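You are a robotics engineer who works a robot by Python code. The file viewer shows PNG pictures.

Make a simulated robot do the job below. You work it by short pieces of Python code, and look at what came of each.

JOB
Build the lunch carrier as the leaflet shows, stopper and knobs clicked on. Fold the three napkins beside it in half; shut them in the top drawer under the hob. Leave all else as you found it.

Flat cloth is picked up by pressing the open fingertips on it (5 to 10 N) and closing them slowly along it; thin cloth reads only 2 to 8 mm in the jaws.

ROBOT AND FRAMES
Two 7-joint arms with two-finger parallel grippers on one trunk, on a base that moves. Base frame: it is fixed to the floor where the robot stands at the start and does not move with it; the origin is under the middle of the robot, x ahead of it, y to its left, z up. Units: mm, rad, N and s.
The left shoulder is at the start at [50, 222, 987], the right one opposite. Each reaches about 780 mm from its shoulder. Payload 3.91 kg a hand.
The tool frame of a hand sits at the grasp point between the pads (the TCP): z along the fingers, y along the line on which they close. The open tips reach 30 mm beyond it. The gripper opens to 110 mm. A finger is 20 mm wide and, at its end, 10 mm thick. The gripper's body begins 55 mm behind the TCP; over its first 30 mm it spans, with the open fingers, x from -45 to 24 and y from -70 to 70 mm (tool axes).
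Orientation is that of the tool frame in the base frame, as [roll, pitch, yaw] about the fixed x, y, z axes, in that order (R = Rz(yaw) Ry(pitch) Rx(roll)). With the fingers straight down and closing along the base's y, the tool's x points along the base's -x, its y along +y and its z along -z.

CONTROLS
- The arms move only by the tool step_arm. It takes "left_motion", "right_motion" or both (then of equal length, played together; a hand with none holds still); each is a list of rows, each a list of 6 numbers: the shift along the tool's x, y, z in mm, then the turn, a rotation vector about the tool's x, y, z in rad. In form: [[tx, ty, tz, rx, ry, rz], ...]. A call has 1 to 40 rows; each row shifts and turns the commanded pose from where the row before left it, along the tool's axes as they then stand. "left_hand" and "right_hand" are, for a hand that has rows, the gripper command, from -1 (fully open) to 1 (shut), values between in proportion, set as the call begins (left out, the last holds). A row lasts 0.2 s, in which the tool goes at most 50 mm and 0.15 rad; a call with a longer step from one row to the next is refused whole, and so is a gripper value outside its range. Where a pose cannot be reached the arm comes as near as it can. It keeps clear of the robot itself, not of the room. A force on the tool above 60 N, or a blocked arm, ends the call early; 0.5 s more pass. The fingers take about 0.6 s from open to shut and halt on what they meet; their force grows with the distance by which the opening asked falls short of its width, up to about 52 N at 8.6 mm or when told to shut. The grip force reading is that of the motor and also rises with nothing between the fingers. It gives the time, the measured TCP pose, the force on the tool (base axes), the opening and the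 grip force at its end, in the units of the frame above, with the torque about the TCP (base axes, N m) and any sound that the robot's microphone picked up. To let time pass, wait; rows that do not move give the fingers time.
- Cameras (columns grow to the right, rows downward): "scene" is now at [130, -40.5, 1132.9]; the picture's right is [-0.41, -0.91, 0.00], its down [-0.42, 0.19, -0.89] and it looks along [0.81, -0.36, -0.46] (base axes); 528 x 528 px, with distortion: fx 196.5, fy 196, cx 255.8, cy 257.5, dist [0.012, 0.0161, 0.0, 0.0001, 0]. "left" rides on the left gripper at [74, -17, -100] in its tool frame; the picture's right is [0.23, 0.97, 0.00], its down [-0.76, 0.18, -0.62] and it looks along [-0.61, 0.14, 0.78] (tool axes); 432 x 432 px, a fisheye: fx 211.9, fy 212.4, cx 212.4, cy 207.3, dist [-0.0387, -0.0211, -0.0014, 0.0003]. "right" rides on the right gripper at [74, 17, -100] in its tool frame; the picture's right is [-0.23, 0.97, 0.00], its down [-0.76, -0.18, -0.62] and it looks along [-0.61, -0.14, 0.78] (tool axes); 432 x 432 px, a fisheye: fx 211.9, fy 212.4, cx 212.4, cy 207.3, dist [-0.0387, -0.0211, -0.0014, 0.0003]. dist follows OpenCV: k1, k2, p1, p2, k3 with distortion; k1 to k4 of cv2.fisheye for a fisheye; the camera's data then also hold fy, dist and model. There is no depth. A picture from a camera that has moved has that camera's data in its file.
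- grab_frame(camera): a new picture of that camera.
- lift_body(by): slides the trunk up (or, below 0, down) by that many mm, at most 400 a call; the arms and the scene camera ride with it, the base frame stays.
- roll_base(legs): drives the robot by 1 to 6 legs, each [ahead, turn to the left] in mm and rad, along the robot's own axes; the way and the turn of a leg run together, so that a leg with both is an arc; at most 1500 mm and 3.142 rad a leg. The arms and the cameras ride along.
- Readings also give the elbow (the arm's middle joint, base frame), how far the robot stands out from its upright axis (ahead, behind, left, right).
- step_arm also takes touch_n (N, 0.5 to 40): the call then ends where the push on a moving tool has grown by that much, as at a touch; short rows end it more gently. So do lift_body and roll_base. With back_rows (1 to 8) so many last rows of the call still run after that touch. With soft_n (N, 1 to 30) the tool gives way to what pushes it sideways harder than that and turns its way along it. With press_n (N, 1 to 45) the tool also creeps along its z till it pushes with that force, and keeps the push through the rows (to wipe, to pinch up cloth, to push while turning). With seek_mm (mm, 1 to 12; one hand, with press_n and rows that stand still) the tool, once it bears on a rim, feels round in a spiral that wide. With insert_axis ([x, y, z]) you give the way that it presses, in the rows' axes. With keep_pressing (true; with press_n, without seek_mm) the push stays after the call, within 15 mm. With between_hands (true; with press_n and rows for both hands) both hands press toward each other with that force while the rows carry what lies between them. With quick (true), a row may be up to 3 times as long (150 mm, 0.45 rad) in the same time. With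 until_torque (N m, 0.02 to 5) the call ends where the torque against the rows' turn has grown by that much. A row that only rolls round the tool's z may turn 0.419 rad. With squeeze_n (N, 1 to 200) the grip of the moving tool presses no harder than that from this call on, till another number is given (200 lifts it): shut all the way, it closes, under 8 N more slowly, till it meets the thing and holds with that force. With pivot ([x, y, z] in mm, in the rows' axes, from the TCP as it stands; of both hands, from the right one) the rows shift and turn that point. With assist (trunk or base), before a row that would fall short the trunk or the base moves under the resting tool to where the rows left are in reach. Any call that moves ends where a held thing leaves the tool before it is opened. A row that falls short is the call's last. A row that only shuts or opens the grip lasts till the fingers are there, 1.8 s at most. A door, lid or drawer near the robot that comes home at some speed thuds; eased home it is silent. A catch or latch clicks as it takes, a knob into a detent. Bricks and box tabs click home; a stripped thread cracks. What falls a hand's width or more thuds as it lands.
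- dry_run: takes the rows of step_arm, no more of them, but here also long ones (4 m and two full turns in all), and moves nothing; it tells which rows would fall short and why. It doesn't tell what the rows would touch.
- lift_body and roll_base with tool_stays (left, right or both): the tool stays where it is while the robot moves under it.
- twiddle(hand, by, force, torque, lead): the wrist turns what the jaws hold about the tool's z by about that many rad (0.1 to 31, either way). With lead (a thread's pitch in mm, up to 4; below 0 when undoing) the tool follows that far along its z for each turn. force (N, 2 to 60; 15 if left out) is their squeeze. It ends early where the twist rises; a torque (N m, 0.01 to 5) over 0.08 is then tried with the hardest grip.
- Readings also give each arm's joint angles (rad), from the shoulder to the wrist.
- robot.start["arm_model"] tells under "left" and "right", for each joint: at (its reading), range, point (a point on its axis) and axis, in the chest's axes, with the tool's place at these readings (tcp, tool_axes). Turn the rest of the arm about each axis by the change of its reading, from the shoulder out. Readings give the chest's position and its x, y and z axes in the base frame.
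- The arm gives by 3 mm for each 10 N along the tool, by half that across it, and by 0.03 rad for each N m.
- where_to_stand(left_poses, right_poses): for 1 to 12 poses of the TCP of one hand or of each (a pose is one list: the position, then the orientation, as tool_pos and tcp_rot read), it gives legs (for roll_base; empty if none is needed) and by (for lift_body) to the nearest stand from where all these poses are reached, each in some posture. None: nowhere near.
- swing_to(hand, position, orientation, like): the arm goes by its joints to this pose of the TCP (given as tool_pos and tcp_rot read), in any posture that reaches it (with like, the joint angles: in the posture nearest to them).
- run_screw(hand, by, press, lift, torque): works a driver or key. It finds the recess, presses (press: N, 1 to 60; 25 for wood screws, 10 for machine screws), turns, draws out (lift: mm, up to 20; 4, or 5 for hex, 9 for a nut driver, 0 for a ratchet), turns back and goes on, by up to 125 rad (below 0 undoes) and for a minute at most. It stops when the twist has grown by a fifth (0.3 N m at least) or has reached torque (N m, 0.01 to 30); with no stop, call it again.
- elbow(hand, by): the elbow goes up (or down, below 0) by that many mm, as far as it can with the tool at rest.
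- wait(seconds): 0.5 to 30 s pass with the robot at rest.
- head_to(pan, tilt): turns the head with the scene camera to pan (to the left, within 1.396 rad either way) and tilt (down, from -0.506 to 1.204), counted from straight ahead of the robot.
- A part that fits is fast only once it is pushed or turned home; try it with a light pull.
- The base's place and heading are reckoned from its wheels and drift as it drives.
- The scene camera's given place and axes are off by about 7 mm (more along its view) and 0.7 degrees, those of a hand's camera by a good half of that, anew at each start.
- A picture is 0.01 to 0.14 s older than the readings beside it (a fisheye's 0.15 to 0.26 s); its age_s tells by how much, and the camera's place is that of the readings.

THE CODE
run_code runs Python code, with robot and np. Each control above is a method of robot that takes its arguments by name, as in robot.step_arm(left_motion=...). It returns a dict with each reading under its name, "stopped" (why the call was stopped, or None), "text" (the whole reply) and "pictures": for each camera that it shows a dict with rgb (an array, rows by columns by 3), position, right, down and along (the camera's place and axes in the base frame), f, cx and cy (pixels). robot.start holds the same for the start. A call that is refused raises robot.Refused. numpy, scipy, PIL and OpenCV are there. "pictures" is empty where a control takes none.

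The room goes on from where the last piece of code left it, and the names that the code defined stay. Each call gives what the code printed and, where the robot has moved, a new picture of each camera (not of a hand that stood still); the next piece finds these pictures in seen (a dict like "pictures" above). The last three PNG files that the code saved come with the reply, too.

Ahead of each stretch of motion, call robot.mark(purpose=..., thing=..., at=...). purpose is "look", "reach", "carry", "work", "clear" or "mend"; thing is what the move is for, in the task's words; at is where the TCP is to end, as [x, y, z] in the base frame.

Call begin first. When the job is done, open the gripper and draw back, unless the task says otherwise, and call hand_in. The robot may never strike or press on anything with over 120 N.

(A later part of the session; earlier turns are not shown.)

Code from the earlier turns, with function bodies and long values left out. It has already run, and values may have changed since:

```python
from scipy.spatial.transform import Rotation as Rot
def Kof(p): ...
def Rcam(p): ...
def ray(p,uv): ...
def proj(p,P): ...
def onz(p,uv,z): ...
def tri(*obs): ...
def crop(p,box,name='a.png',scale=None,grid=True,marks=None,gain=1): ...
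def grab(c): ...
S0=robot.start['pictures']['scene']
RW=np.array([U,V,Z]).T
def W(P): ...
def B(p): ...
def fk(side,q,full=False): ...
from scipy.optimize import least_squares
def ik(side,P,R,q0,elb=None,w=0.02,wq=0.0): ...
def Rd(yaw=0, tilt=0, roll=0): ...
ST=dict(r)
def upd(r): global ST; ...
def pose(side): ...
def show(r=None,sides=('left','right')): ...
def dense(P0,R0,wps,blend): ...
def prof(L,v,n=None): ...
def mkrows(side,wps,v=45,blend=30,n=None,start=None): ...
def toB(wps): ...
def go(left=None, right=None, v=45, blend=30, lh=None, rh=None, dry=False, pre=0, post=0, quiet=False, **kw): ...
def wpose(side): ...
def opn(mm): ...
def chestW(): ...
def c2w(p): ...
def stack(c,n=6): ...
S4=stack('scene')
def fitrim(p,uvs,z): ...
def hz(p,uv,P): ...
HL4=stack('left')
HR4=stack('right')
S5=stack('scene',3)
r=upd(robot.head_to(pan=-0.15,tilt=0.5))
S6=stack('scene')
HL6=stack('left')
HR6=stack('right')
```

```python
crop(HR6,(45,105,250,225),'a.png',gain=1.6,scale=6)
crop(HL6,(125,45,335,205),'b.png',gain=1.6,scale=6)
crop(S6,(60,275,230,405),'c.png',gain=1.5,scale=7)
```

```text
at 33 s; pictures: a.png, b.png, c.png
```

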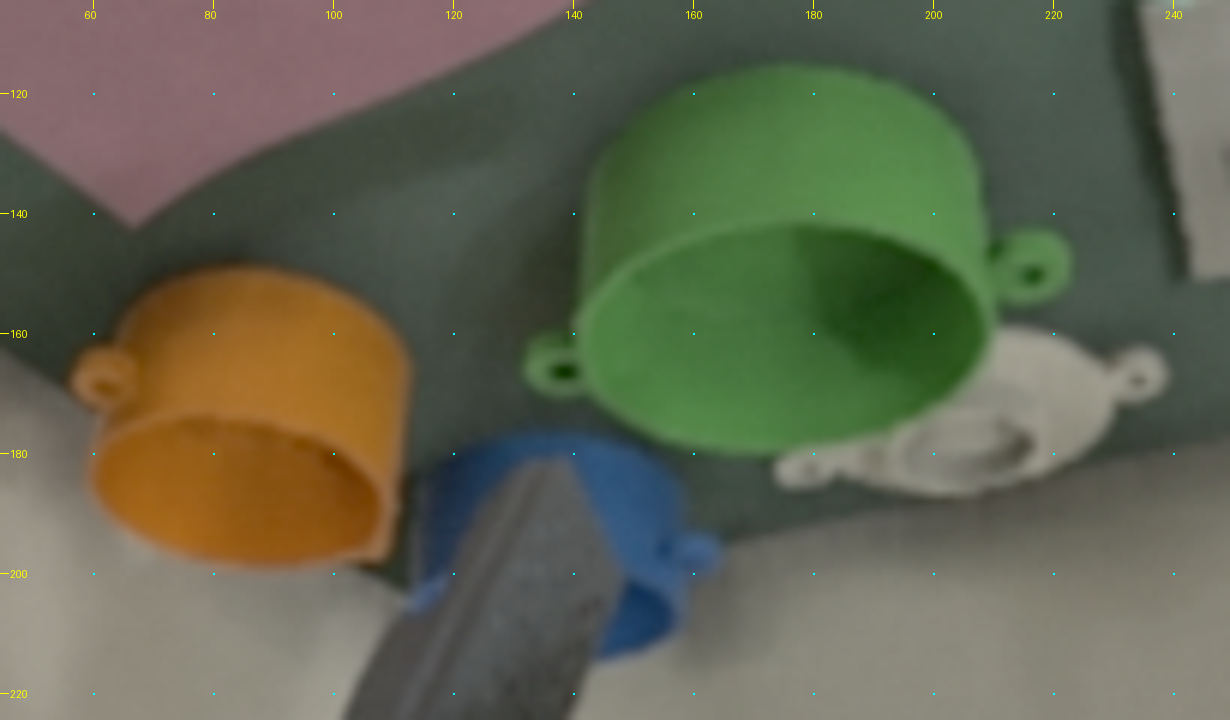

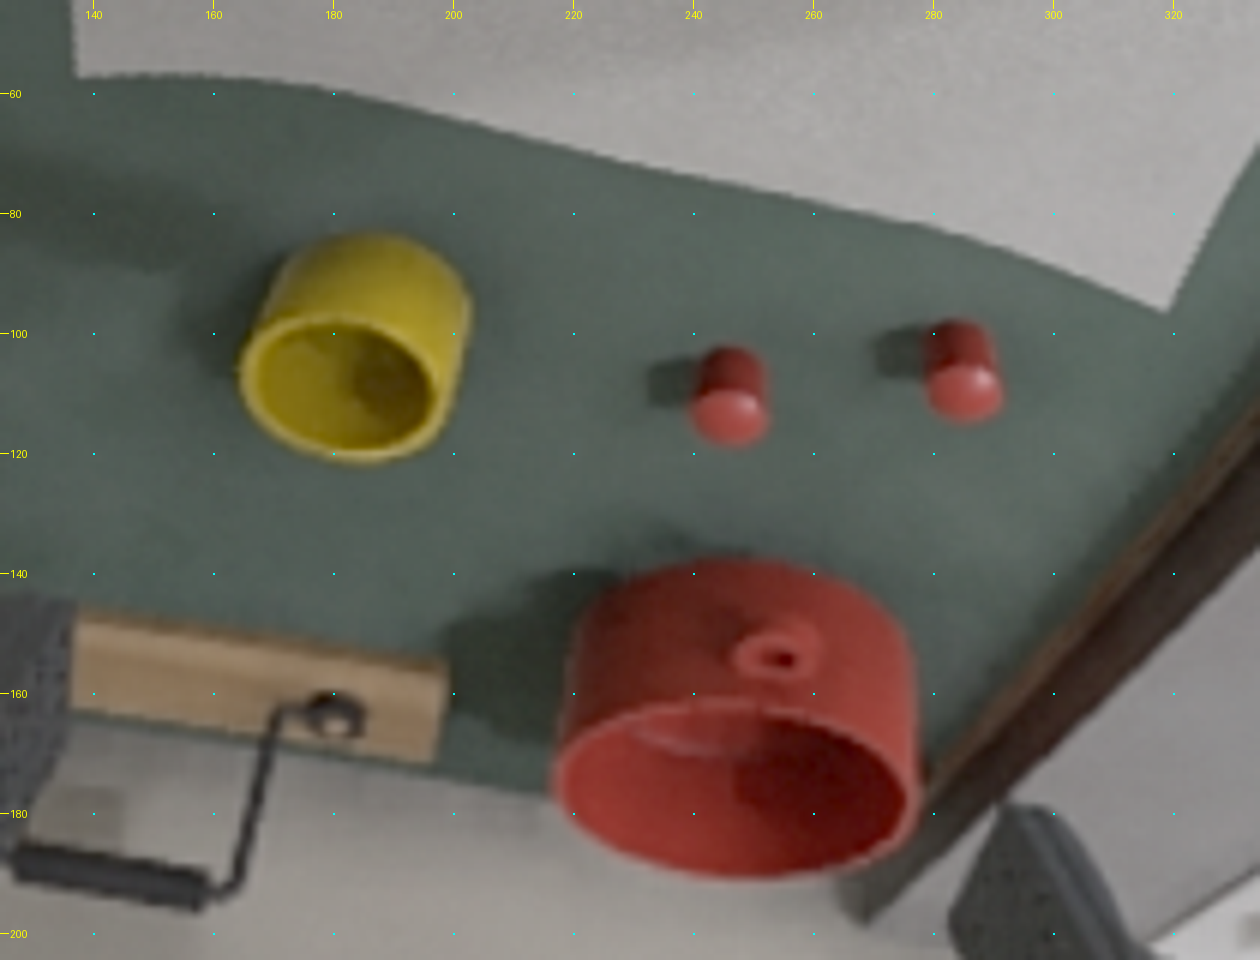

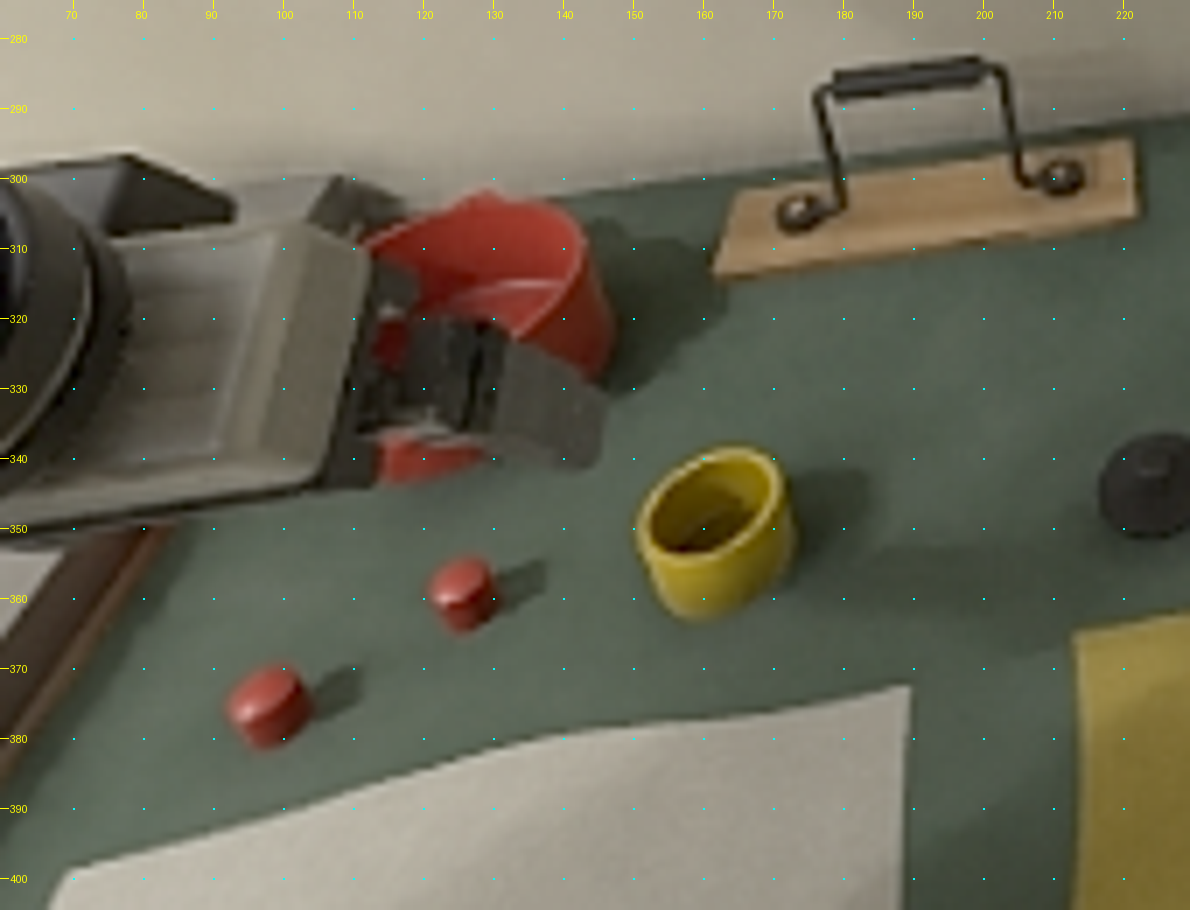

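```python
PIC={}
def reg(name,p,cam,stand=0):
    q=dict(p);q['cam']=cam;q['stand']=stand;q['name']=name
    if cam!='scene' and 'tool' not in q: q['tool']=wpose(cam)
    PIC[name]=q;return q
CAL={c:np.zeros(6) for c in('scene','left','right')}
STAND={0:np.zeros(3),1:np.zeros(3)}
def cal(name,CAL_=None,STAND_=None):
    p=PIC[name] if isinstance(name,str) else name
    x=(CAL_ or CAL)[p['cam']];s=(STAND_ or STAND)[p['stand']]
    R=RW.T@Rcam(p);P=W(p['position'])+R@x[:3];R=R@Rot.from_rotvec(x[3:]).as_matrix()
    if p['stand']:
        Rs=Rot.from_euler('z',s[2]).as_matrix();c=np.array([500,-815,0.]);P=c+Rs@(P-c)+np.r_[s[:2],0];R=Rs@R
    q=dict(p);q['position']=P;q['right'],q['down'],q['along']=R.T;return q
reg('S6',S6,'scene');reg('L6',HL6,'left');reg('R6',HR6,'right')
reg('S4',S4,'scene',1);reg('L4',HL4,'left',1);reg('R4',HR4,'right',1);reg('S5',S5,'scene',1)
OBS={
'S6':dict(pFL=(244.7,341.3),pFR=(299.5,332),pBL=(239.3,311.2),rLt=(245,257.5),rRt=(292.3,252.3),rLb=(247,324.5),rRb=(287,317.7),yBL=(212.8,365),yBR=(306,351.8),kBL=(319.5,348),wBR=(189.5,372.5),wBL=(69,399),k1=(125.3,357.6),k2=(97,373.3),cup=(161,346.7),stop=(224.3,340.5),lidR=(318.7,288),bFL=(161.5,313),bBR=(221.3,294.3),hL=(173.5,304.5),hR=(211,299.3)),
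'R6':dict(pFL=(333.5,94.2),pFR=(234.3,105.3),pBL=(322.5,137.5),pBR=(243.3,151),rLb=(320.3,118),rRb=(251,129.5),yBL=(374.7,74.7),yBR=(229,71),kBL=(199,81.3),kBR=(66.7,142.5),stop=(358,98),lidR=(179,183),lidL=(234.2,167.5),bFL=(393.7,141),hL=(382.7,149.5),hR=(349,153.7),gL=(216.3,150.2),gR=(138,166.5)),
'L6':dict(pFL=(63.7,91.7),pBL=(81.5,132),pBR=(35.3,132),rLt=(17.8,236),rLb=(66.3,113.5),yBL=(101.7,63),wBR=(137.2,57.5),wBL=(319,96.7),k1=(246.2,113.7),k2=(285.2,110),cup=(182.3,109.2),stop=(86.5,92),bFL=(199,156),hL=(180.3,164.3)),
'S4':dict(pFL=(249.5,316.7),pFR=(294.5,311.8),pBL=(245.5,295.7),rLt=(250.8,245.8),rRt=(289,243.3),yBL=(223,331.7),yBR=(299.3,325.5),kBL=(310.5,323.3),wBR=(204.5,335.7),k1=(155.3,323),cup=(182.8,316.2),stop=(233.3,315.7),lidR=(315,280.3),gL=(302.3,293.5),gR=(337,292.8),hL=(191.2,288.7),hR=(222,285.7)),
'L4':dict(k1=(221.7,164.2),k2=(249.3,161.5),cup=(175.7,162.3),wBL=(276,149.5),stop=(102.7,143),hL=(176.3,191),hR=(133,183.7)),
'R4':dict(pFR=(242.7,157),pBR=(248,184),pFL=(317,145.2),kBL=(218.3,144),kBR=(109,177),yBR=(240.5,136.5),rRb=(253.5,170.5),gL=(229.3,187.3),gR=(169,198)),
}
FLAT=['yBL','yBR','kBL','kBR','wBR','wBL']
PTS={};FIX=[]  # FIX: (picture, tool-frame point, uv)
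def ba(verbose=True,sig=0.5):
    names=sorted({n for o in OBS.values() for n in o if sum(n in oo for oo in OBS.values())>1})
    X0=np.array([tri(*[(cal(k),o[n]) for k,o in OBS.items() if n in o])[0] for n in names])
    cams=list(CAL);sts=[s for s in STAND if s]
    def unpack(x):
        C={c:x[6*i:6*i+6]*np.array([1,1,1,.001,.001,.001]) for i,c in enumerate(cams)}
        S={0:np.zeros(3)};S.update({s:x[18+3*i:21+3*i]*np.array([1,1,.001]) for i,s in enumerate(sts)})
        return C,S,x[18+3*len(sts):].reshape(-1,3)
    def f(x,det=False):
        C,S,X=unpack(x);e=[];lab=[]
        for k,o in OBS.items():
            ns=[n for n in o if n in names]
            if not ns: continue
            d=(proj(cal(k,C,S),X[[names.index(n) for n in ns]]).reshape(-1,2)-np.array([o[n] for n in ns]))
            e.append(d.ravel()/sig);lab+=[(k,n,dd) for n,dd in zip(ns,d)]
        for k,pt,uv,sg in FIX:
            P,R=PIC[k]['tool'];d=proj(cal(k,C,S),P+R@np.array(pt,float))-np.array(uv);e.append(d/sg);lab.append((k,pt,d))
        for c in cams:
            s=(4.5,.008) if c=='scene' else (2.5,.0045)
            e+= [C[c][:3]/s[0],C[c][3:]/s[1]]
        for s in sts: e.append(S[s]/np.array([3,3,.004]))
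        z=np.array([X[names.index(n),2] for n in FLAT if n in names]);e.append((z-z.mean())/0.5)
        return lab if det else np.concatenate(e)
    x0=np.r_[np.concatenate([CAL[c]*np.array([1,1,1,1000,1000,1000]) for c in cams]),np.concatenate([STAND[s]*np.array([1,1,1000]) for s in sts]),X0.ravel()]
    s=least_squares(f,x0,loss='soft_l1',f_scale=2)
    C,S,X=unpack(s.x);CAL.update(C);STAND.update(S);PTS.update(zip(names,X))
    lab=f(s.x,True);print('rms',np.sqrt(np.mean([l[2]**2 for l in lab])).round(2),[(l[0],l[1],l[2].round(1)) for l in lab if np.linalg.norm(l[2])>1.1])
    cov=np.linalg.inv(s.jac.T@s.jac);sd=np.sqrt(np.diag(cov))
    for i,c in enumerate(cams): print(c,s.x[6*i:6*i+6].round(1),'+-',sd[6*i:6*i+6].round(1))
    print(STAND)
    if verbose:
        for n in names: print(n,PTS[n].round(1),end='; ')
ba()
def tp(name,pts):
    P,R=PIC[name]['tool'];return P+np.array(pts,float)@R.T
fp=[[x,y,z] for x in(-10,10) for y in(-55,55) for z in(30,15,0,-15)]+[[10,y,30] for y in(-65,65)]
crop(HR6,(90,130,370,270),'a.png',gain=1.8,scale=5,marks=proj(cal('R6'),tp('R6',fp)))
crop(HL6,(60,130,340,270),'b.png',gain=1.8,scale=5,marks=proj(cal('L6'),tp('L6',fp)))
```

```text
rms 0.3 [('S6', 'stop', array([0.9, 1.6])), ('L6', 'bFL', array([-0.2,  1.1]))]
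scene [-7.1 -0.4 -1.8 -7.5  4.1  6.9] +- [2.9 2.6 2.6 4.  4.1 3.3]
left [-1.2  0.   0.5 -8.9  6.7 -2.8] +- [2.3 1.9 1.9 3.8 4.1 3.1]
right [-0.8 -0.4 -0.3 -0.2 -4.1 -1.6] +- [2.3 2.  1.9 3.2 3.8 3. ]
{0: array([0., 0., 0.]), 1: array([ 0.051, -0.739,  0.001])}
bFL [1175.3 -616.7  886.7]; cup [1022.7 -652.7  911.9]; gL [ 1067.4 -1079.6   920. ]; gR [ 1055.1 -1214.6   919.2]; hL [1205.8 -652.6  893.2]; hR [1206.3 -779.3  893.4]; k1 [1021.1 -564.7  897.6]; k2 [ 991.4 -517.   898.8]; kBL [  956.2 -1072.8   881.8]; kBR [  961.  -1321.1   881.7]; lidR [ 1192.5 -1191.2   891.5]; pBL [1132.4 -871.6  888.3]; pBR [ 1132.9 -1037.1   888.4]; pFL [1012.2 -872.5  888. ]; pFR [ 1012.4 -1035.9   886. ]; rLb [1070.8 -888.5  888.6]; rLt [1070.7 -888.8 1128. ]; rRb [ 1071.6 -1017.8   889.4]; rRt [ 1070.9 -1015.2  1128.7]; stop [1017.9 -817.7  891.6]; wBL [ 956.9 -476.   881.7]; wBR [ 957.6 -725.   881.7]; yBL [ 964.  -782.1  881.8]; yBR [  951.1 -1031.4   881.7];
at 33 s; pictures: a.png, b.png
```

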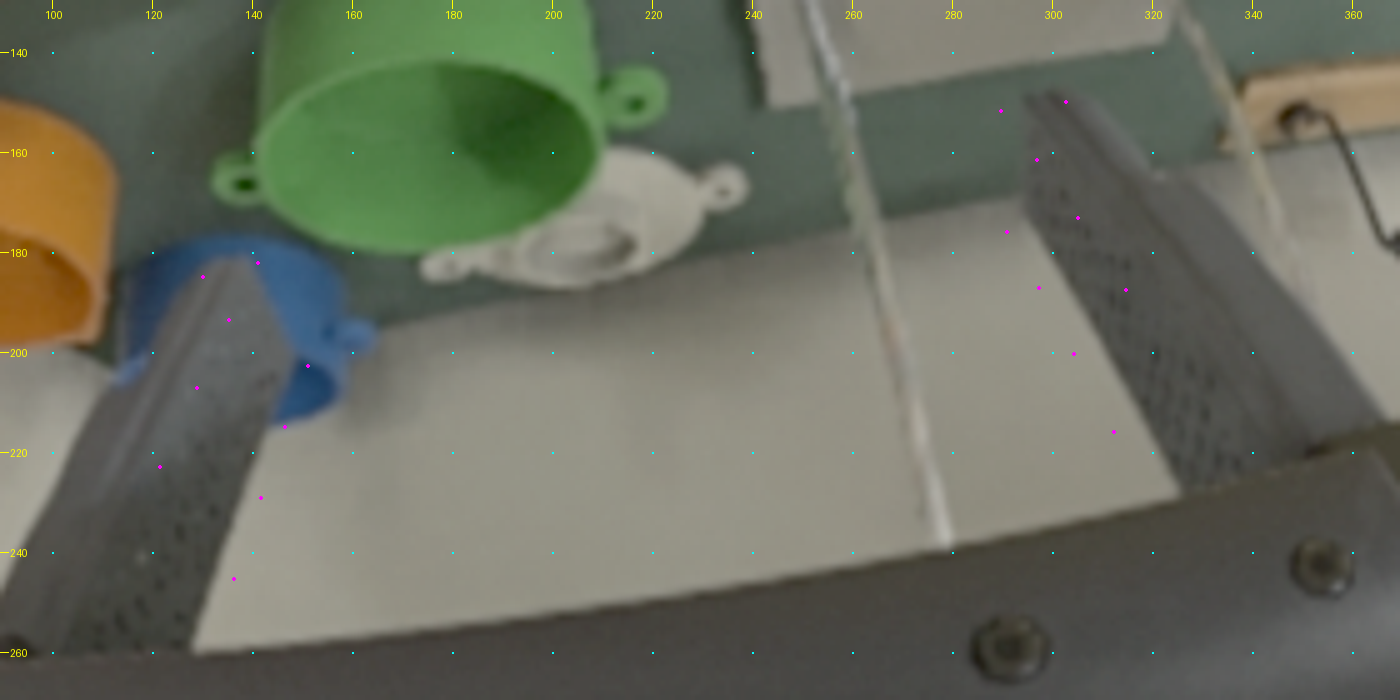

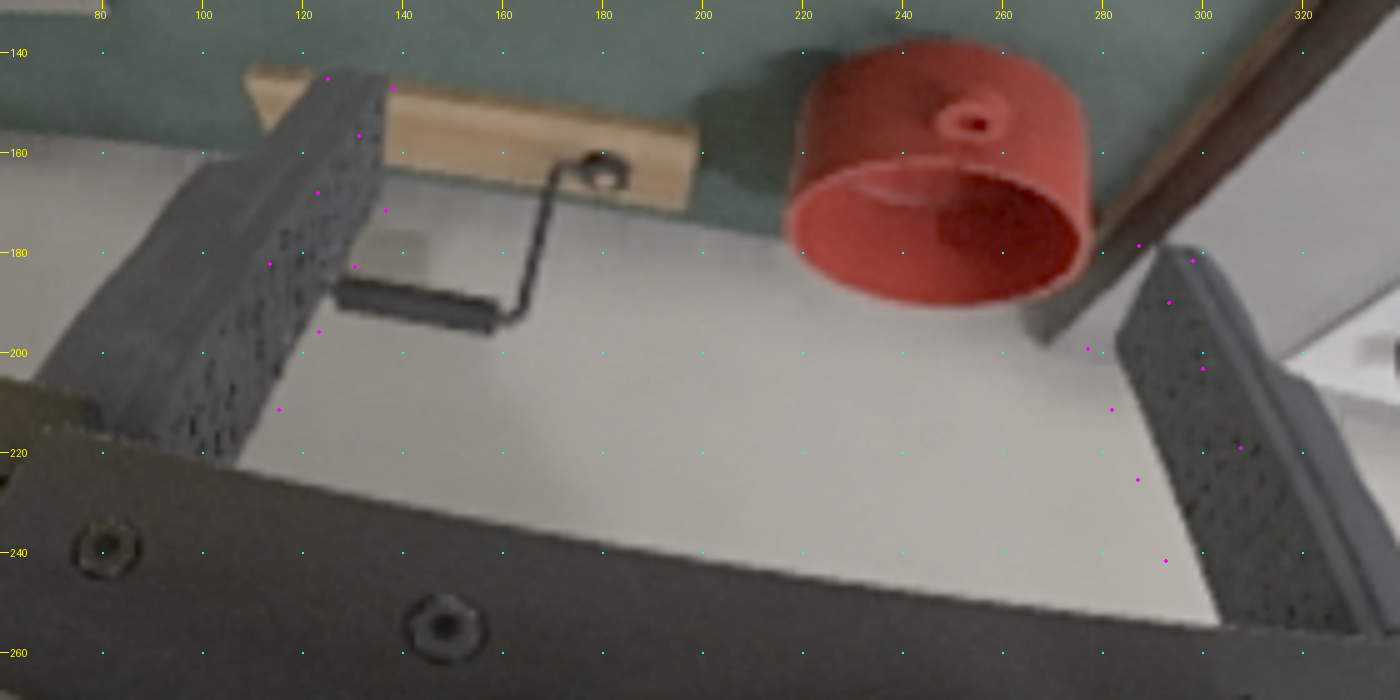

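```python
def box(x0,x1,y0,y1,z0,z1,st=6):
    g=[np.linspace(a,b,max(2,int(abs(b-a)/st)+1)) for a,b in((x0,x1),(y0,y1),(z0,z1))]
    G=np.stack(np.meshgrid(*g,indexing='ij'),-1);m=np.zeros(G.shape[:3],bool);m[[0,-1]]=1;m[:,[0,-1]]=1;m[:,:,[0,-1]]=1
    return G[m]
def edges(x0,x1,y0,y1,z0,z1):
    P=box(x0,x1,y0,y1,z0,z1,3);k=sum(np.isclose(P[:,i],a)|np.isclose(P[:,i],b) for i,(a,b) in enumerate(((x0,x1),(y0,y1),(z0,z1))))
    return P[k>=2]
def ring(r,z,c=(0,0),n=40):
    a=np.arange(n)*2*np.pi/n;return np.c_[c[0]+r*np.cos(a),c[1]+r*np.sin(a),np.full(n,float(z))]
q=dict(S0);q['cam']='scene';q['stand']=0;c0=cal(q)
def startpose(s): return W(robot.start[s+'_tool_pos']),RW.T@Rot.from_euler('xyz',robot.start[s+'_tcp_rot']).as_matrix()
for s,bx,nm in(('left',(90,20,260,310),'a.png'),('right',(340,90,500,290),'b.png')):
    P,R=startpose(s);sg=-1 if s=='left' else 1
    M=np.vstack([edges(-45,24,-70,70,-85,-55),edges(-10,10,55,65,-55,30),edges(-10,10,-65,-55,-55,30),ring(45,-110),ring(45,-135),[[74,17*sg,-100]]])
    crop(S0,bx,nm,marks=proj(c0,P+M@R.T),gain=1.5)
```

```text
at 33 s; pictures: a.png, b.png
```

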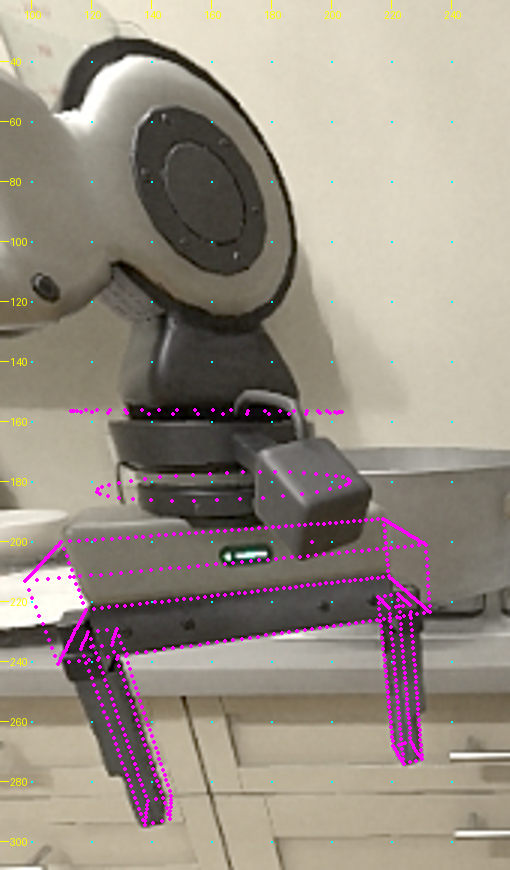

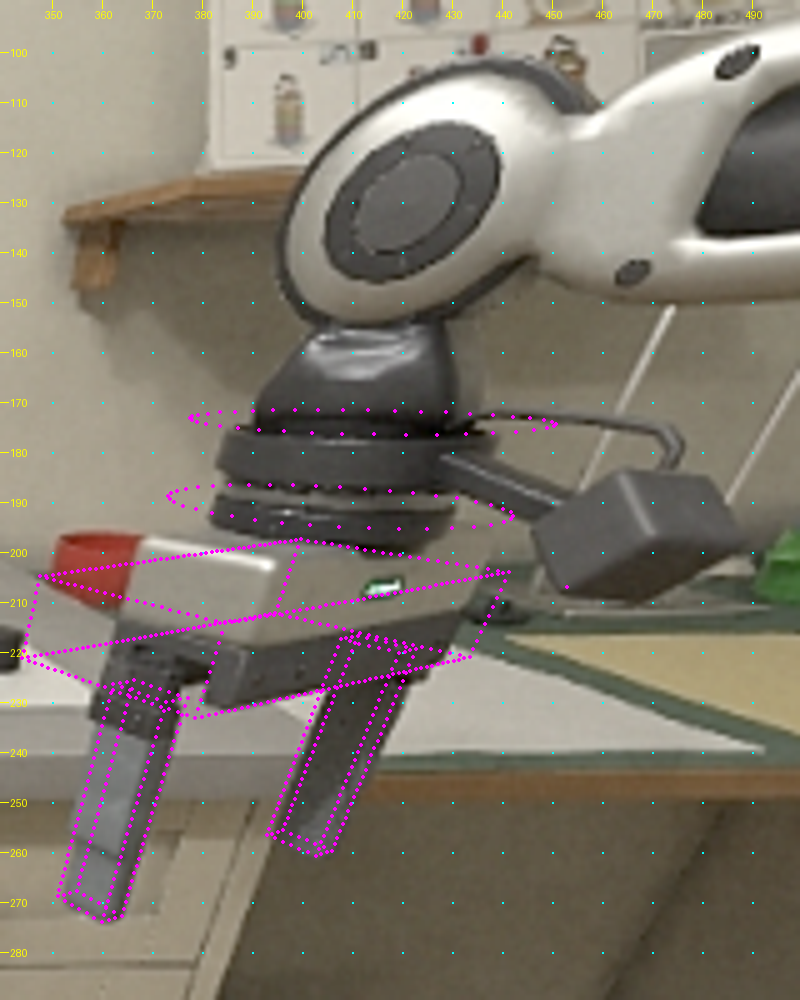

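```python
def fitcirc(obs,x0,fixr=None,fixz=None):
    # obs: list of (picname, [uv..]) ; horizontal circle
    def f(x):
        e=[]
        for k,uvs in obs:
            p=cal(k);r_=fixr or x[3];z=fixz or x[2]
            a=np.linspace(0,2*np.pi,720);c=proj(p,np.c_[x[0]+r_*np.cos(a),x[1]+r_*np.sin(a),np.full(720,z)])
            for uv in uvs:
                d=c-np.array(uv);i=np.argmin((d**2).sum(1));t=c[(i+1)%719]-c[(i-1)%719];t/=np.linalg.norm(t)+1e-9
                e.append(d[i][0]*t[1]-d[i][1]*t[0])
        return np.r_[e,1e-3*(x-x0)]
    s=least_squares(f,np.array(x0,float),diff_step=1e-4);return s.x.round(1),np.sqrt(np.mean(s.fun**2)).round(2)
print('green',fitcirc([('R6',[(140.3,163),(150,147.7),(175,141.3),(200,146),(210,158),(200,173.3),(175,180.2),(152,176)]),('S4',[(304.3,292),(310,285.5),(320,283.3),(330,286.3),(335.5,293),(330,299),(320,299.7)]),('R4',[(173,198),(198,186.5),(224,193),(198,207)])],[1060,-1147,932,54]))
print('red',fitcirc([('L6',[(216.7,175),(228,164),(247,160.7),(268,165.5),(278,177),(268,188),(249,191),(228,187)]),('S4',[(134.4,298),(145,288),(157,284.8),(168.2,290),(160,299),(147,302.7)])],[1135,-525,932,54]))
print('orange',fitcirc([('R6',[(59.3,183),(70,175),(85,173.5),(103,178.5),(110,188),(100,197.5),(86,199),(68,195)])],[1050,-1320,932,54],fixz=932))
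print('blue',fitcirc([('S4',[(327.3,271),(338,265.3),(354.7,273),(344,277.7)]),('R4',[(143,223),(160,218),(178.5,222),(160,229)])],[1190,-1300,932,54],fixz=932))
print('cup',fitcirc([('L6',[(164.5,107),(170,99),(182,96),(195,100.5),(200,110),(195,119),(184,121.7),(171,117.5)]),('S6',[(150.7,350),(157,341),(165,338.5),(171.5,344),(166,352),(157,355)])],[1022,-652,912,22]))
print('blue ears',tri((cal('S4'),(325.3,274.5)),(cal('R6'),(159.5,197)),(cal('R4'),(181.5,216))),onz(cal('S4'),(354.7,272),922),onz(cal('R6'),(115,203.5),922))
print('orange ear',onz(cal('R6'),(61.5,168),921),onz(cal('R6'),(106,196.5),921))
print('red ear',tri((cal('S4'),(148.7,306.3)),(cal('L6'),(253.7,154))))
print('lid L',onz(cal('R6'),(234.2,167.5),891.5),onz(cal('S4'),(288.3,284),891.5))
print('wall',[onz(cal('S6'),uv,882).round() for uv in[(210,292.5),(260,287),(325,278)]])
crop(HR6,(340,230,432,340),'a.png',gain=1.8)
crop(HL6,(0,240,90,350),'b.png',gain=1.8)
crop(S6,(190,190,280,250),'c.png',gain=1.4)
```

```text
green (array([ 1055.6, -1145.3,   933.7,    54.8]), np.float64(0.53))
red (array([1145.5, -523.1,  929.7,   56.5]), np.float64(0.28))
orange (array([ 1043.8, -1337. ,   932. ,    54.9]), np.float64(0.49))
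blue (array([ 1184.5, -1301.2,   932. ,    54.6]), np.float64(0.36))
cup (array([1024.1, -652.8,  911.2,   25. ]), np.float64(0.21))
blue ears (array([ 1194.082, -1238.939,   915.157]), [0.7, 1.3, 0.3]) [ 1183.474 -1367.837   922.   ] [ 1157.363 -1344.851   922.   ]
orange ear [  976.997 -1338.879   921.   ] [ 1117.214 -1340.119   921.   ]
red ear (array([1071.084, -536.31 ,  928.293]), [0.1, 0.2])
lid L [ 1181.124 -1063.534   891.5  ] [ 1179.414 -1062.559   891.5  ]
wall [array([1262., -774.,  882.]), array([1256., -971.,  882.]), array([ 1261., -1257.,   882.])]
at 33 s; pictures: a.png, b.png, c.png
```

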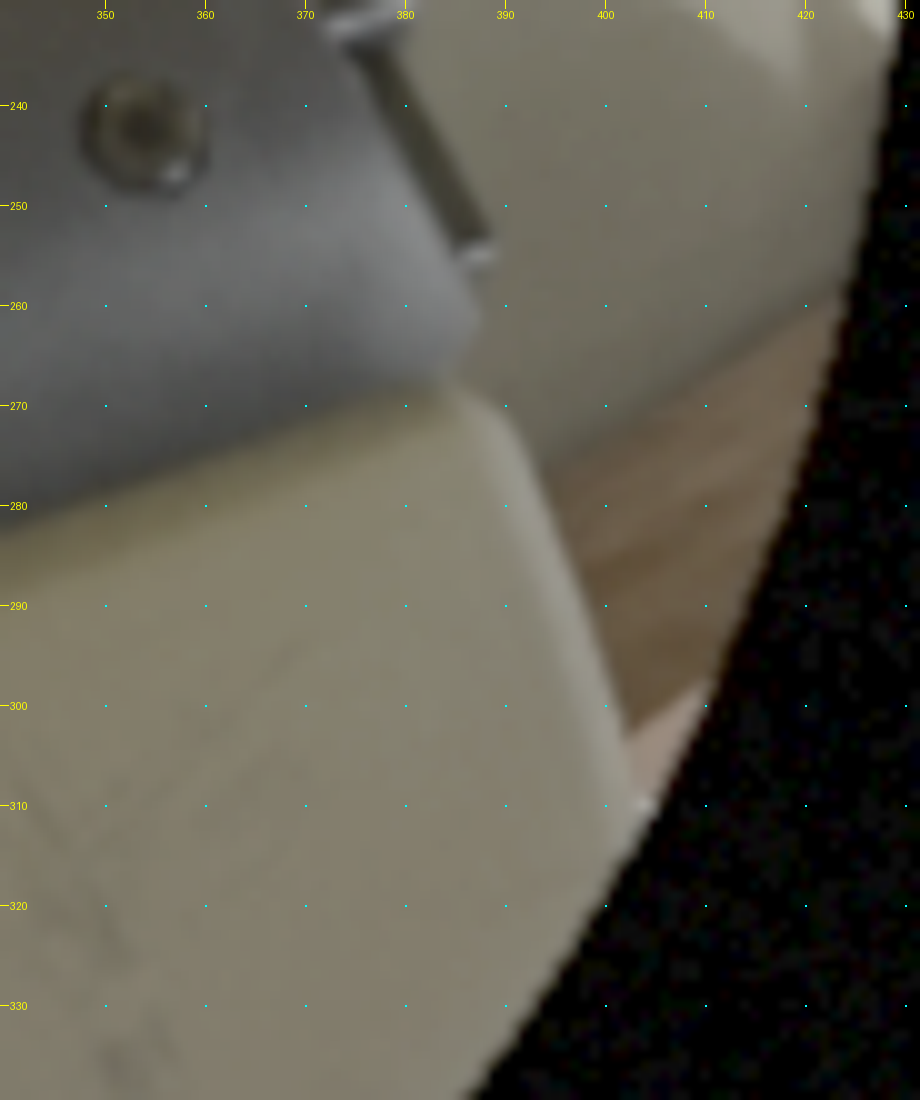

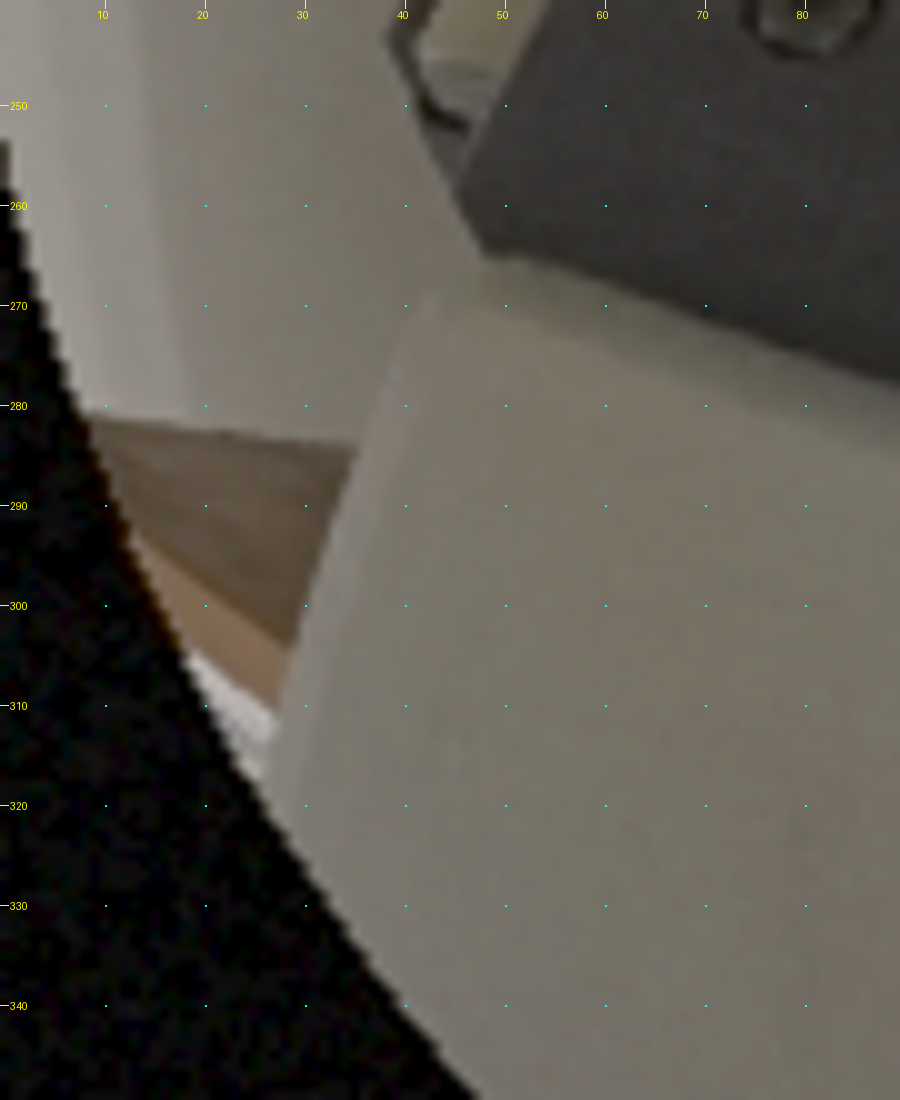

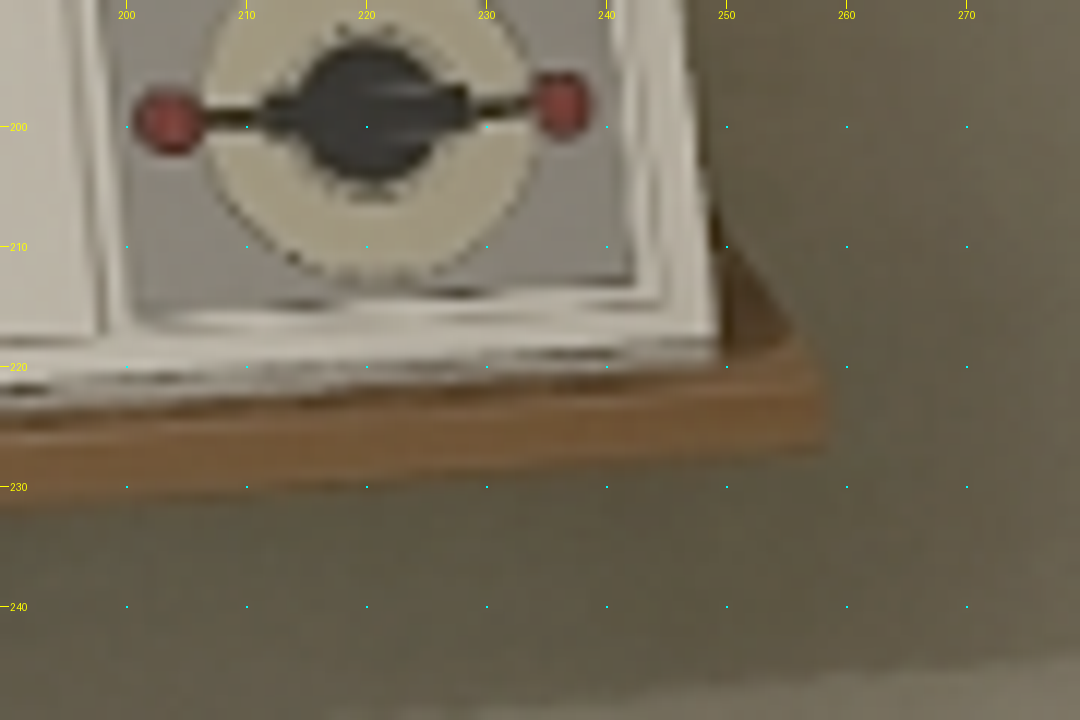

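```python
pl=cal('L6');ps=cal('S6')
for uv in[(13,293.5),(28.5,304.5)]:
    d=ray(pl,uv);n=np.cross(d,[0,1,0]);e=ray(ps,(258.3,226.7));t=((pl['position']-ps['position'])@n)/(e@n);print(ps['position']+t*e)
def sbox(P,lo,hi):
    q=np.maximum(np.array(lo)-P,P-np.array(hi));return np.linalg.norm(np.maximum(q,0),axis=1)+np.minimum(q.max(1),0)
def scyl(P,c,r,z0,z1,ri=None):
    rr=np.hypot(P[:,0]-c[0],P[:,1]-c[1]);a=rr-r if ri is None else np.maximum(rr-r,ri-rr)
    q=np.c_[a,np.maximum(z0-P[:,2],P[:,2]-z1)];return np.linalg.norm(np.maximum(q,0),axis=1)+np.minimum(q.max(1),0)
def tinsd(P,c,ang,z0=882):
    e=64*np.array([np.cos(ang),np.sin(ang)]);c=np.array(c)
    return np.minimum.reduce([scyl(P,c,54.5,z0,z0+50),scyl(P,c+e,11,z0+32,z0+42),scyl(P,c-e,11,z0+32,z0+42)])
ENV={'table':lambda P:sbox(P,(680,-1500,850),(1300,-440,882)),'counter':lambda P:sbox(P,(660,-440,0),(1300,1500,902)),
 'back':lambda P:1258-P[:,0],'side':lambda P:P[:,1]+1428,
 'shelf':lambda P:sbox(P,(1040,-914,1215),(1300,-450,1240)),
 'leaflet':lambda P:np.maximum.reduce([((1052+(P[:,2]-1237)*0.56)-P[:,0])*.87,-900-P[:,1],P[:,1]+475,1237-P[:,2]]),
 'green':lambda P:tinsd(P,(1058,-1146),1.48),'red':lambda P:tinsd(P,(1141,-524),0.17),'orange':lambda P:tinsd(P,(1044,-1337),0),'blue':lambda P:tinsd(P,(1184.5,-1301),1.45),
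 'lid':lambda P:scyl(P,(1186,-1127),56,882,904),'cup':lambda P:scyl(P,(1023,-652.7),25,882,913),'stopper':lambda P:scyl(P,(1018,-818),24,882,900),
 'k1':lambda P:scyl(P,(1021,-564.7),9,882,900),'k2':lambda P:scyl(P,(991.4,-517),9,882,900),'handle':lambda P:sbox(P,(1198,-790,882),(1214,-642,975))}
RODS=[np.array([1070.7,-888.7]),np.array([1071.2,-1016.7])]
ENV['rodL']=lambda P:scyl(P,RODS[0],3,882,1128);ENV['rodR']=lambda P:scyl(P,RODS[1],3,882,1128)
def sphere(c,r,n=150):
    i=np.arange(n)+.5;ph=np.arccos(1-2*i/n);th=np.pi*(1+5**.5)*i
    return np.array(c)+r*np.c_[np.cos(th)*np.sin(ph),np.sin(th)*np.sin(ph),np.cos(ph)]
def handpts(side,w):
    sg=-1 if side=='left' else 1
    al=np.array([-0.61,-0.14*sg,0.78]);rt=np.array([-0.23*sg,0.97,0]);dn=np.cross(al,rt)
    cb=box(-19,19,-19,19,-36,2)@np.array([rt,dn,al])+np.array([74,17*sg,-100])
    h=w/2
    return dict(fing=np.vstack([box(-10,10,s*h,s*(h+10),5,30,4) for s in(-1,1)]+[box(-10,10,s*h,s*(h+14),-55,5,4) for s in(-1,1)]),
      body=np.vstack([box(-45,24,-70,70,-85,-55,5),box(-30,24,-65,65,-100,-85,5)]+[ring(38,z) for z in range(-160,-99,10)]),cam=cb,wrist=sphere((0,0,-190),54,300))
def clear(side,P,R,w,skip=(),fskip=(),q=None,n=4):
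    out=[];H={k:np.array(P)+v@R.T for k,v in handpts(side,w).items()}
    if q is not None:
        _,_,pts,_=fk(side,q,True);e=c2w(pts[3]);wr=c2w(pts[5])
        H['fore']=np.vstack([sphere(e+(wr-e)*t,45,60) for t in np.linspace(0,1,12)]);H['elbow']=sphere(e,66)
    for k,X in H.items():
        for nme,f in ENV.items():
            if nme in skip or (k=='fing' and nme in fskip): continue
            out.append((round(float(f(X).min()),1),k,nme))
    return sorted(out)[:n]
def ikw(side,P,R,q0=None,elb=None,w=0.02):
    c,Rc=chestW();q0=np.array(ST[side+'_joint angles']) if q0 is None else q0
    if elb is None: q,ep,er,e=ik(side,Rc.T@(np.array(P)-c),Rc.T@R,q0,None,wq=1.0)
    else: q,ep,er,e=ik(side,Rc.T@(np.array(P)-c),Rc.T@R,q0,Rc.T@(np.array(elb)-c),w)
    return q,round(ep,1),round(er,3),c2w(e).round()
def chk(side,P,R,w,q0=None,**k):
    q,ep,er,e=ikw(side,P,R,q0);print(side,np.round(P),'ik',ep,er,q.round(2),'elb',e,clear(side,P,R,w,q=q,**k));return q
D=np.radians
RL=Rd(D(-35),D(40));RR=Rd(D(35),D(40))
for du,dv in((0,0),(-40,-25)):
    PL=np.r_[RODS[0]+[du,dv],935]-15*RL[:,2];PR=np.r_[RODS[1]+[du,dv],935]-15*RR[:,2]
    chk('left',PL,RL,40,skip=('rodL','rodR'));chk('right',PR,RR,40,skip=('rodL','rodR'))
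from scipy.spatial import cKDTree
def handdist(PL,RL,wl,PR,RR,wr):
    A=np.vstack(list(handpts('left',wl).values()))@RL.T+PL;Bq=np.vstack(list(handpts('right',wr).values()))@RR.T+PR
    return cKDTree(A).query(Bq)[0].min().round(1)
print(handdist(PL,RL,40,PR,RR,40))
```

```text
[1043.75  -917.647 1217.027]
[1045.368 -917.993 1216.423]
left [1063. -883.  946.] ik 0.0 0.0 [ 0.78  0.07 -0.84  1.4   0.42 -1.21  0.29] elb [ 779. -602. 1020.] [(35.1, 'fing', 'table'), (58.3, 'fing', 'stopper'), (64.6, 'cam', 'stopper'), (72.0, 'cam', 'table')]
right [ 1063. -1022.   946.] ik 0.0 0.0 [ 0.79  0.7  -0.84  1.56  1.03 -1.   -0.06] elb [  711. -1231.  1065.] [(25.3, 'fing', 'green'), (35.1, 'fing', 'table'), (41.2, 'body', 'green'), (61.6, 'cam', 'green')]
left [1023. -908.  946.] ik 0.0 0.0 [ 0.73  0.05 -0.91  1.51  0.35 -1.27  0.41] elb [ 769. -608. 1010.] [(35.1, 'fing', 'table'), (53.4, 'fing', 'stopper'), (62.0, 'elbow', 'table'), (72.0, 'cam', 'table')]
right [ 1023. -1047.   946.] ik 0.0 0.0 [ 0.69  0.85 -0.8   1.73  1.06 -0.98 -0.03] elb [  675. -1263.  1072.] [(11.0, 'fing', 'green'), (35.1, 'fing', 'table'), (41.2, 'body', 'green'), (72.0, 'cam', 'table')]
25.4
at 33 s; pictures: none, as the robot has not moved
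```

```python
ENV['shelf']=lambda P:sbox(P,(1043,-919,1215),(1300,-450,1240))
PL=np.r_[RODS[0],937]-15*RL[:,2];PR=np.r_[RODS[1],937]-15*RR[:,2]
robot.mark(purpose='reach',thing='lunch carrier frame (its two rods)',at=[float(x) for x in B(PR)])
L=[(PL-55*RL[:,2],RL)];Rt=[(PR-55*RR[:,2],RR)]
go(left=L,right=Rt,dry=True)
r=go(left=L,right=Rt,lh=opn(40),rh=opn(40),v=40)
def snap(tag,cams=('scene','left','right'),n=5):
    for c in cams: reg(c[0].upper()+tag,stack(c,n),c)
snap('7')
def view(name,pts,half=60,fn='a.png',gain=1.6,marks=None,scale=None):
    uv=proj(cal(name),pts).reshape(-1,2);N=PIC[name]['rgb'].shape[0]
    lo=np.maximum(0,uv.min(0)-half).astype(int);hi=np.minimum(N,uv.max(0)+half).astype(int)
    crop(PIC[name],(lo[0],lo[1],hi[0],hi[1]),fn,gain=gain,scale=scale,marks=None if marks is None else proj(cal(name),marks))
M=np.array([PTS[k] for k in PTS if k[0] in 'pry'])
view('L7',M[:4],25,'a.png',marks=np.array(list(PTS.values())));view('R7',M[:4],25,'b.png',marks=np.array(list(PTS.values())))
```

```text
dry 8 every row is in reach
t 35.0 stopped: None | base [132.9, -949.7, -0.454] chest [132.4, -950.2, 1223.1] out [580.0, 290.0, 340.0, 510.0]
  left W [1033.5 -863.1  990.6] z [ 0.524 -0.369 -0.767] y [ 0.574  0.819 -0.001] F [ 1.3  1.5 -0.1] T [-0.29  0.12 -0.12] w 39.7 g 0.1 elb [ 795. -558. 1042.] q [0.866, 0.22, -0.946, 1.637, 0.548, -1.323, 0.456]
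  right W [ 1034.6 -1042.5   990.6] z [ 0.527  0.368 -0.766] y [-0.577  0.817 -0.005] F [ 2.1 -3.2  0.8] T [0.02 0.12 0.36] w 39.7 g 0.1 elb [  692. -1261.  1087.] q [0.794, 0.843, -0.798, 1.742, 1.105, -1.075, -0.005]
  >> left joints allow a turn about the tool's z of: [4.712, -2.443]
  >> right joints allow a turn about the tool's z of: [4.014, -3.142]
at 35 s; pictures: scene, right, left, a.png, b.png
```

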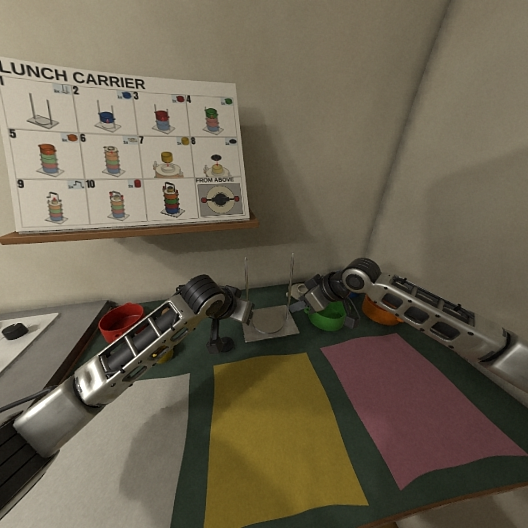

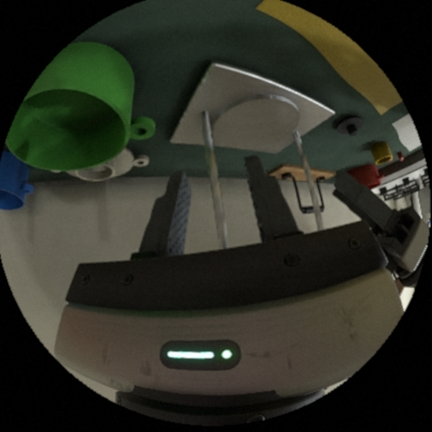

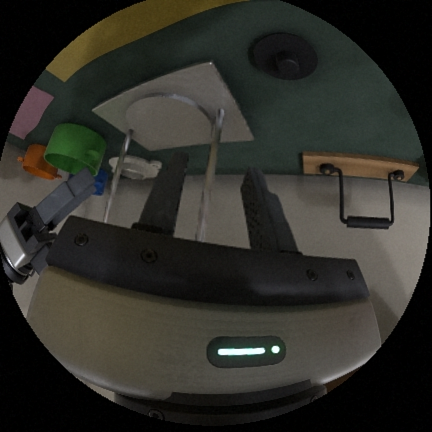

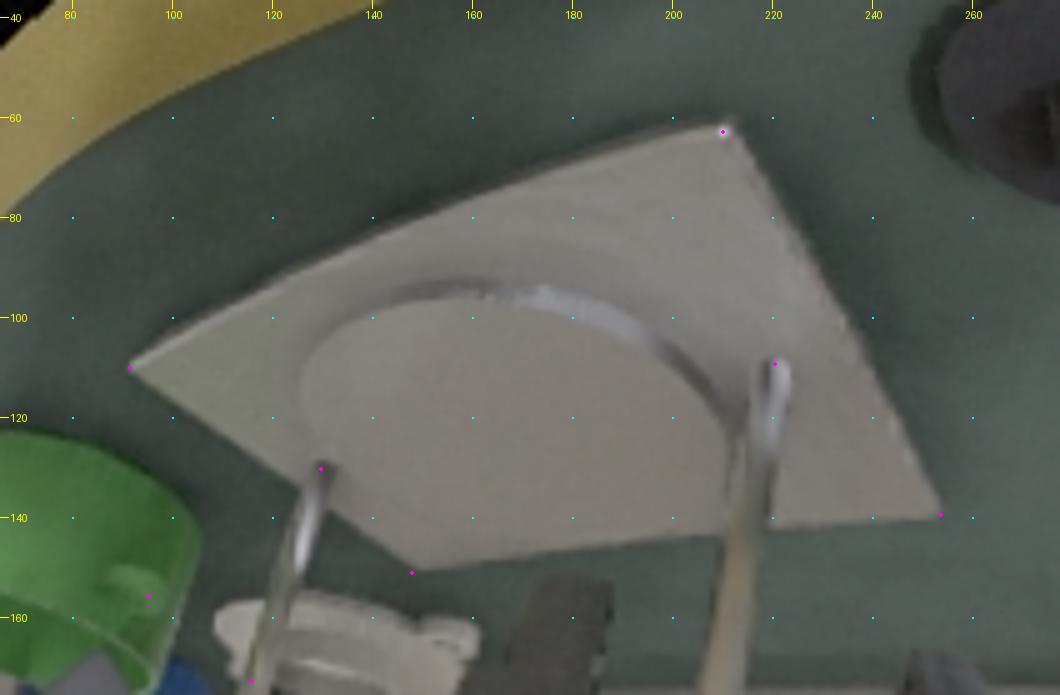

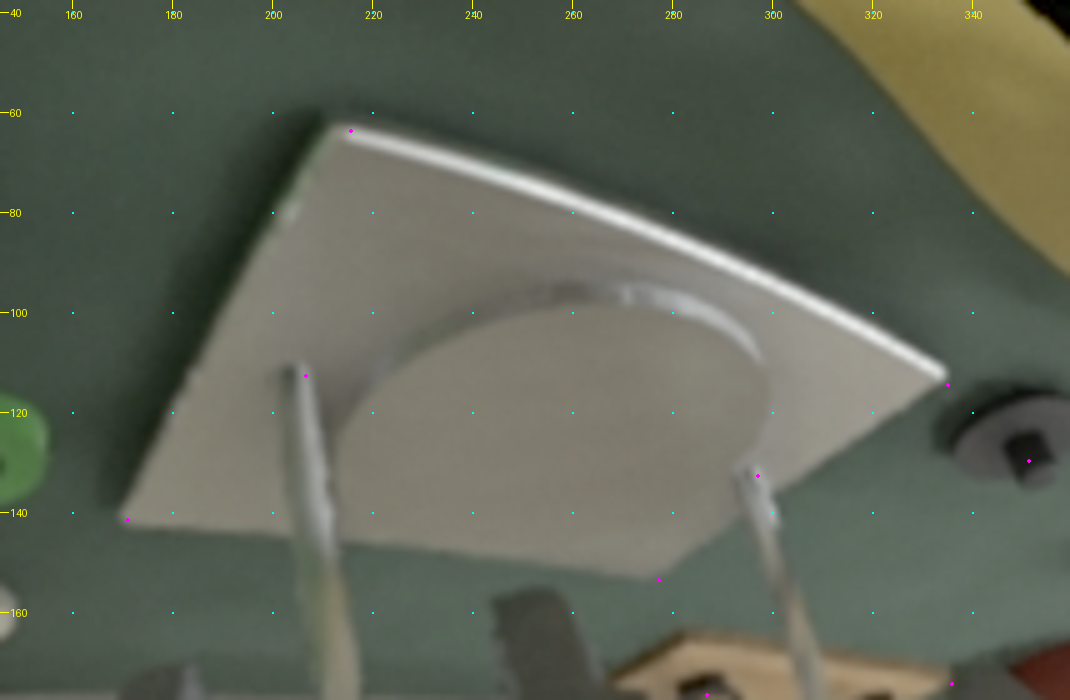

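```python
crop(PIC['L7'],(235,20,432,240),'a.png',gain=2.0,scale=5)
crop(PIC['R7'],(0,30,180,220),'b.png',gain=1.8,scale=6)
crop(PIC['R7'],(255,100,425,225),'c.png',gain=1.8,scale=7)
```

```text
at 35 s; pictures: a.png, b.png, c.png
```

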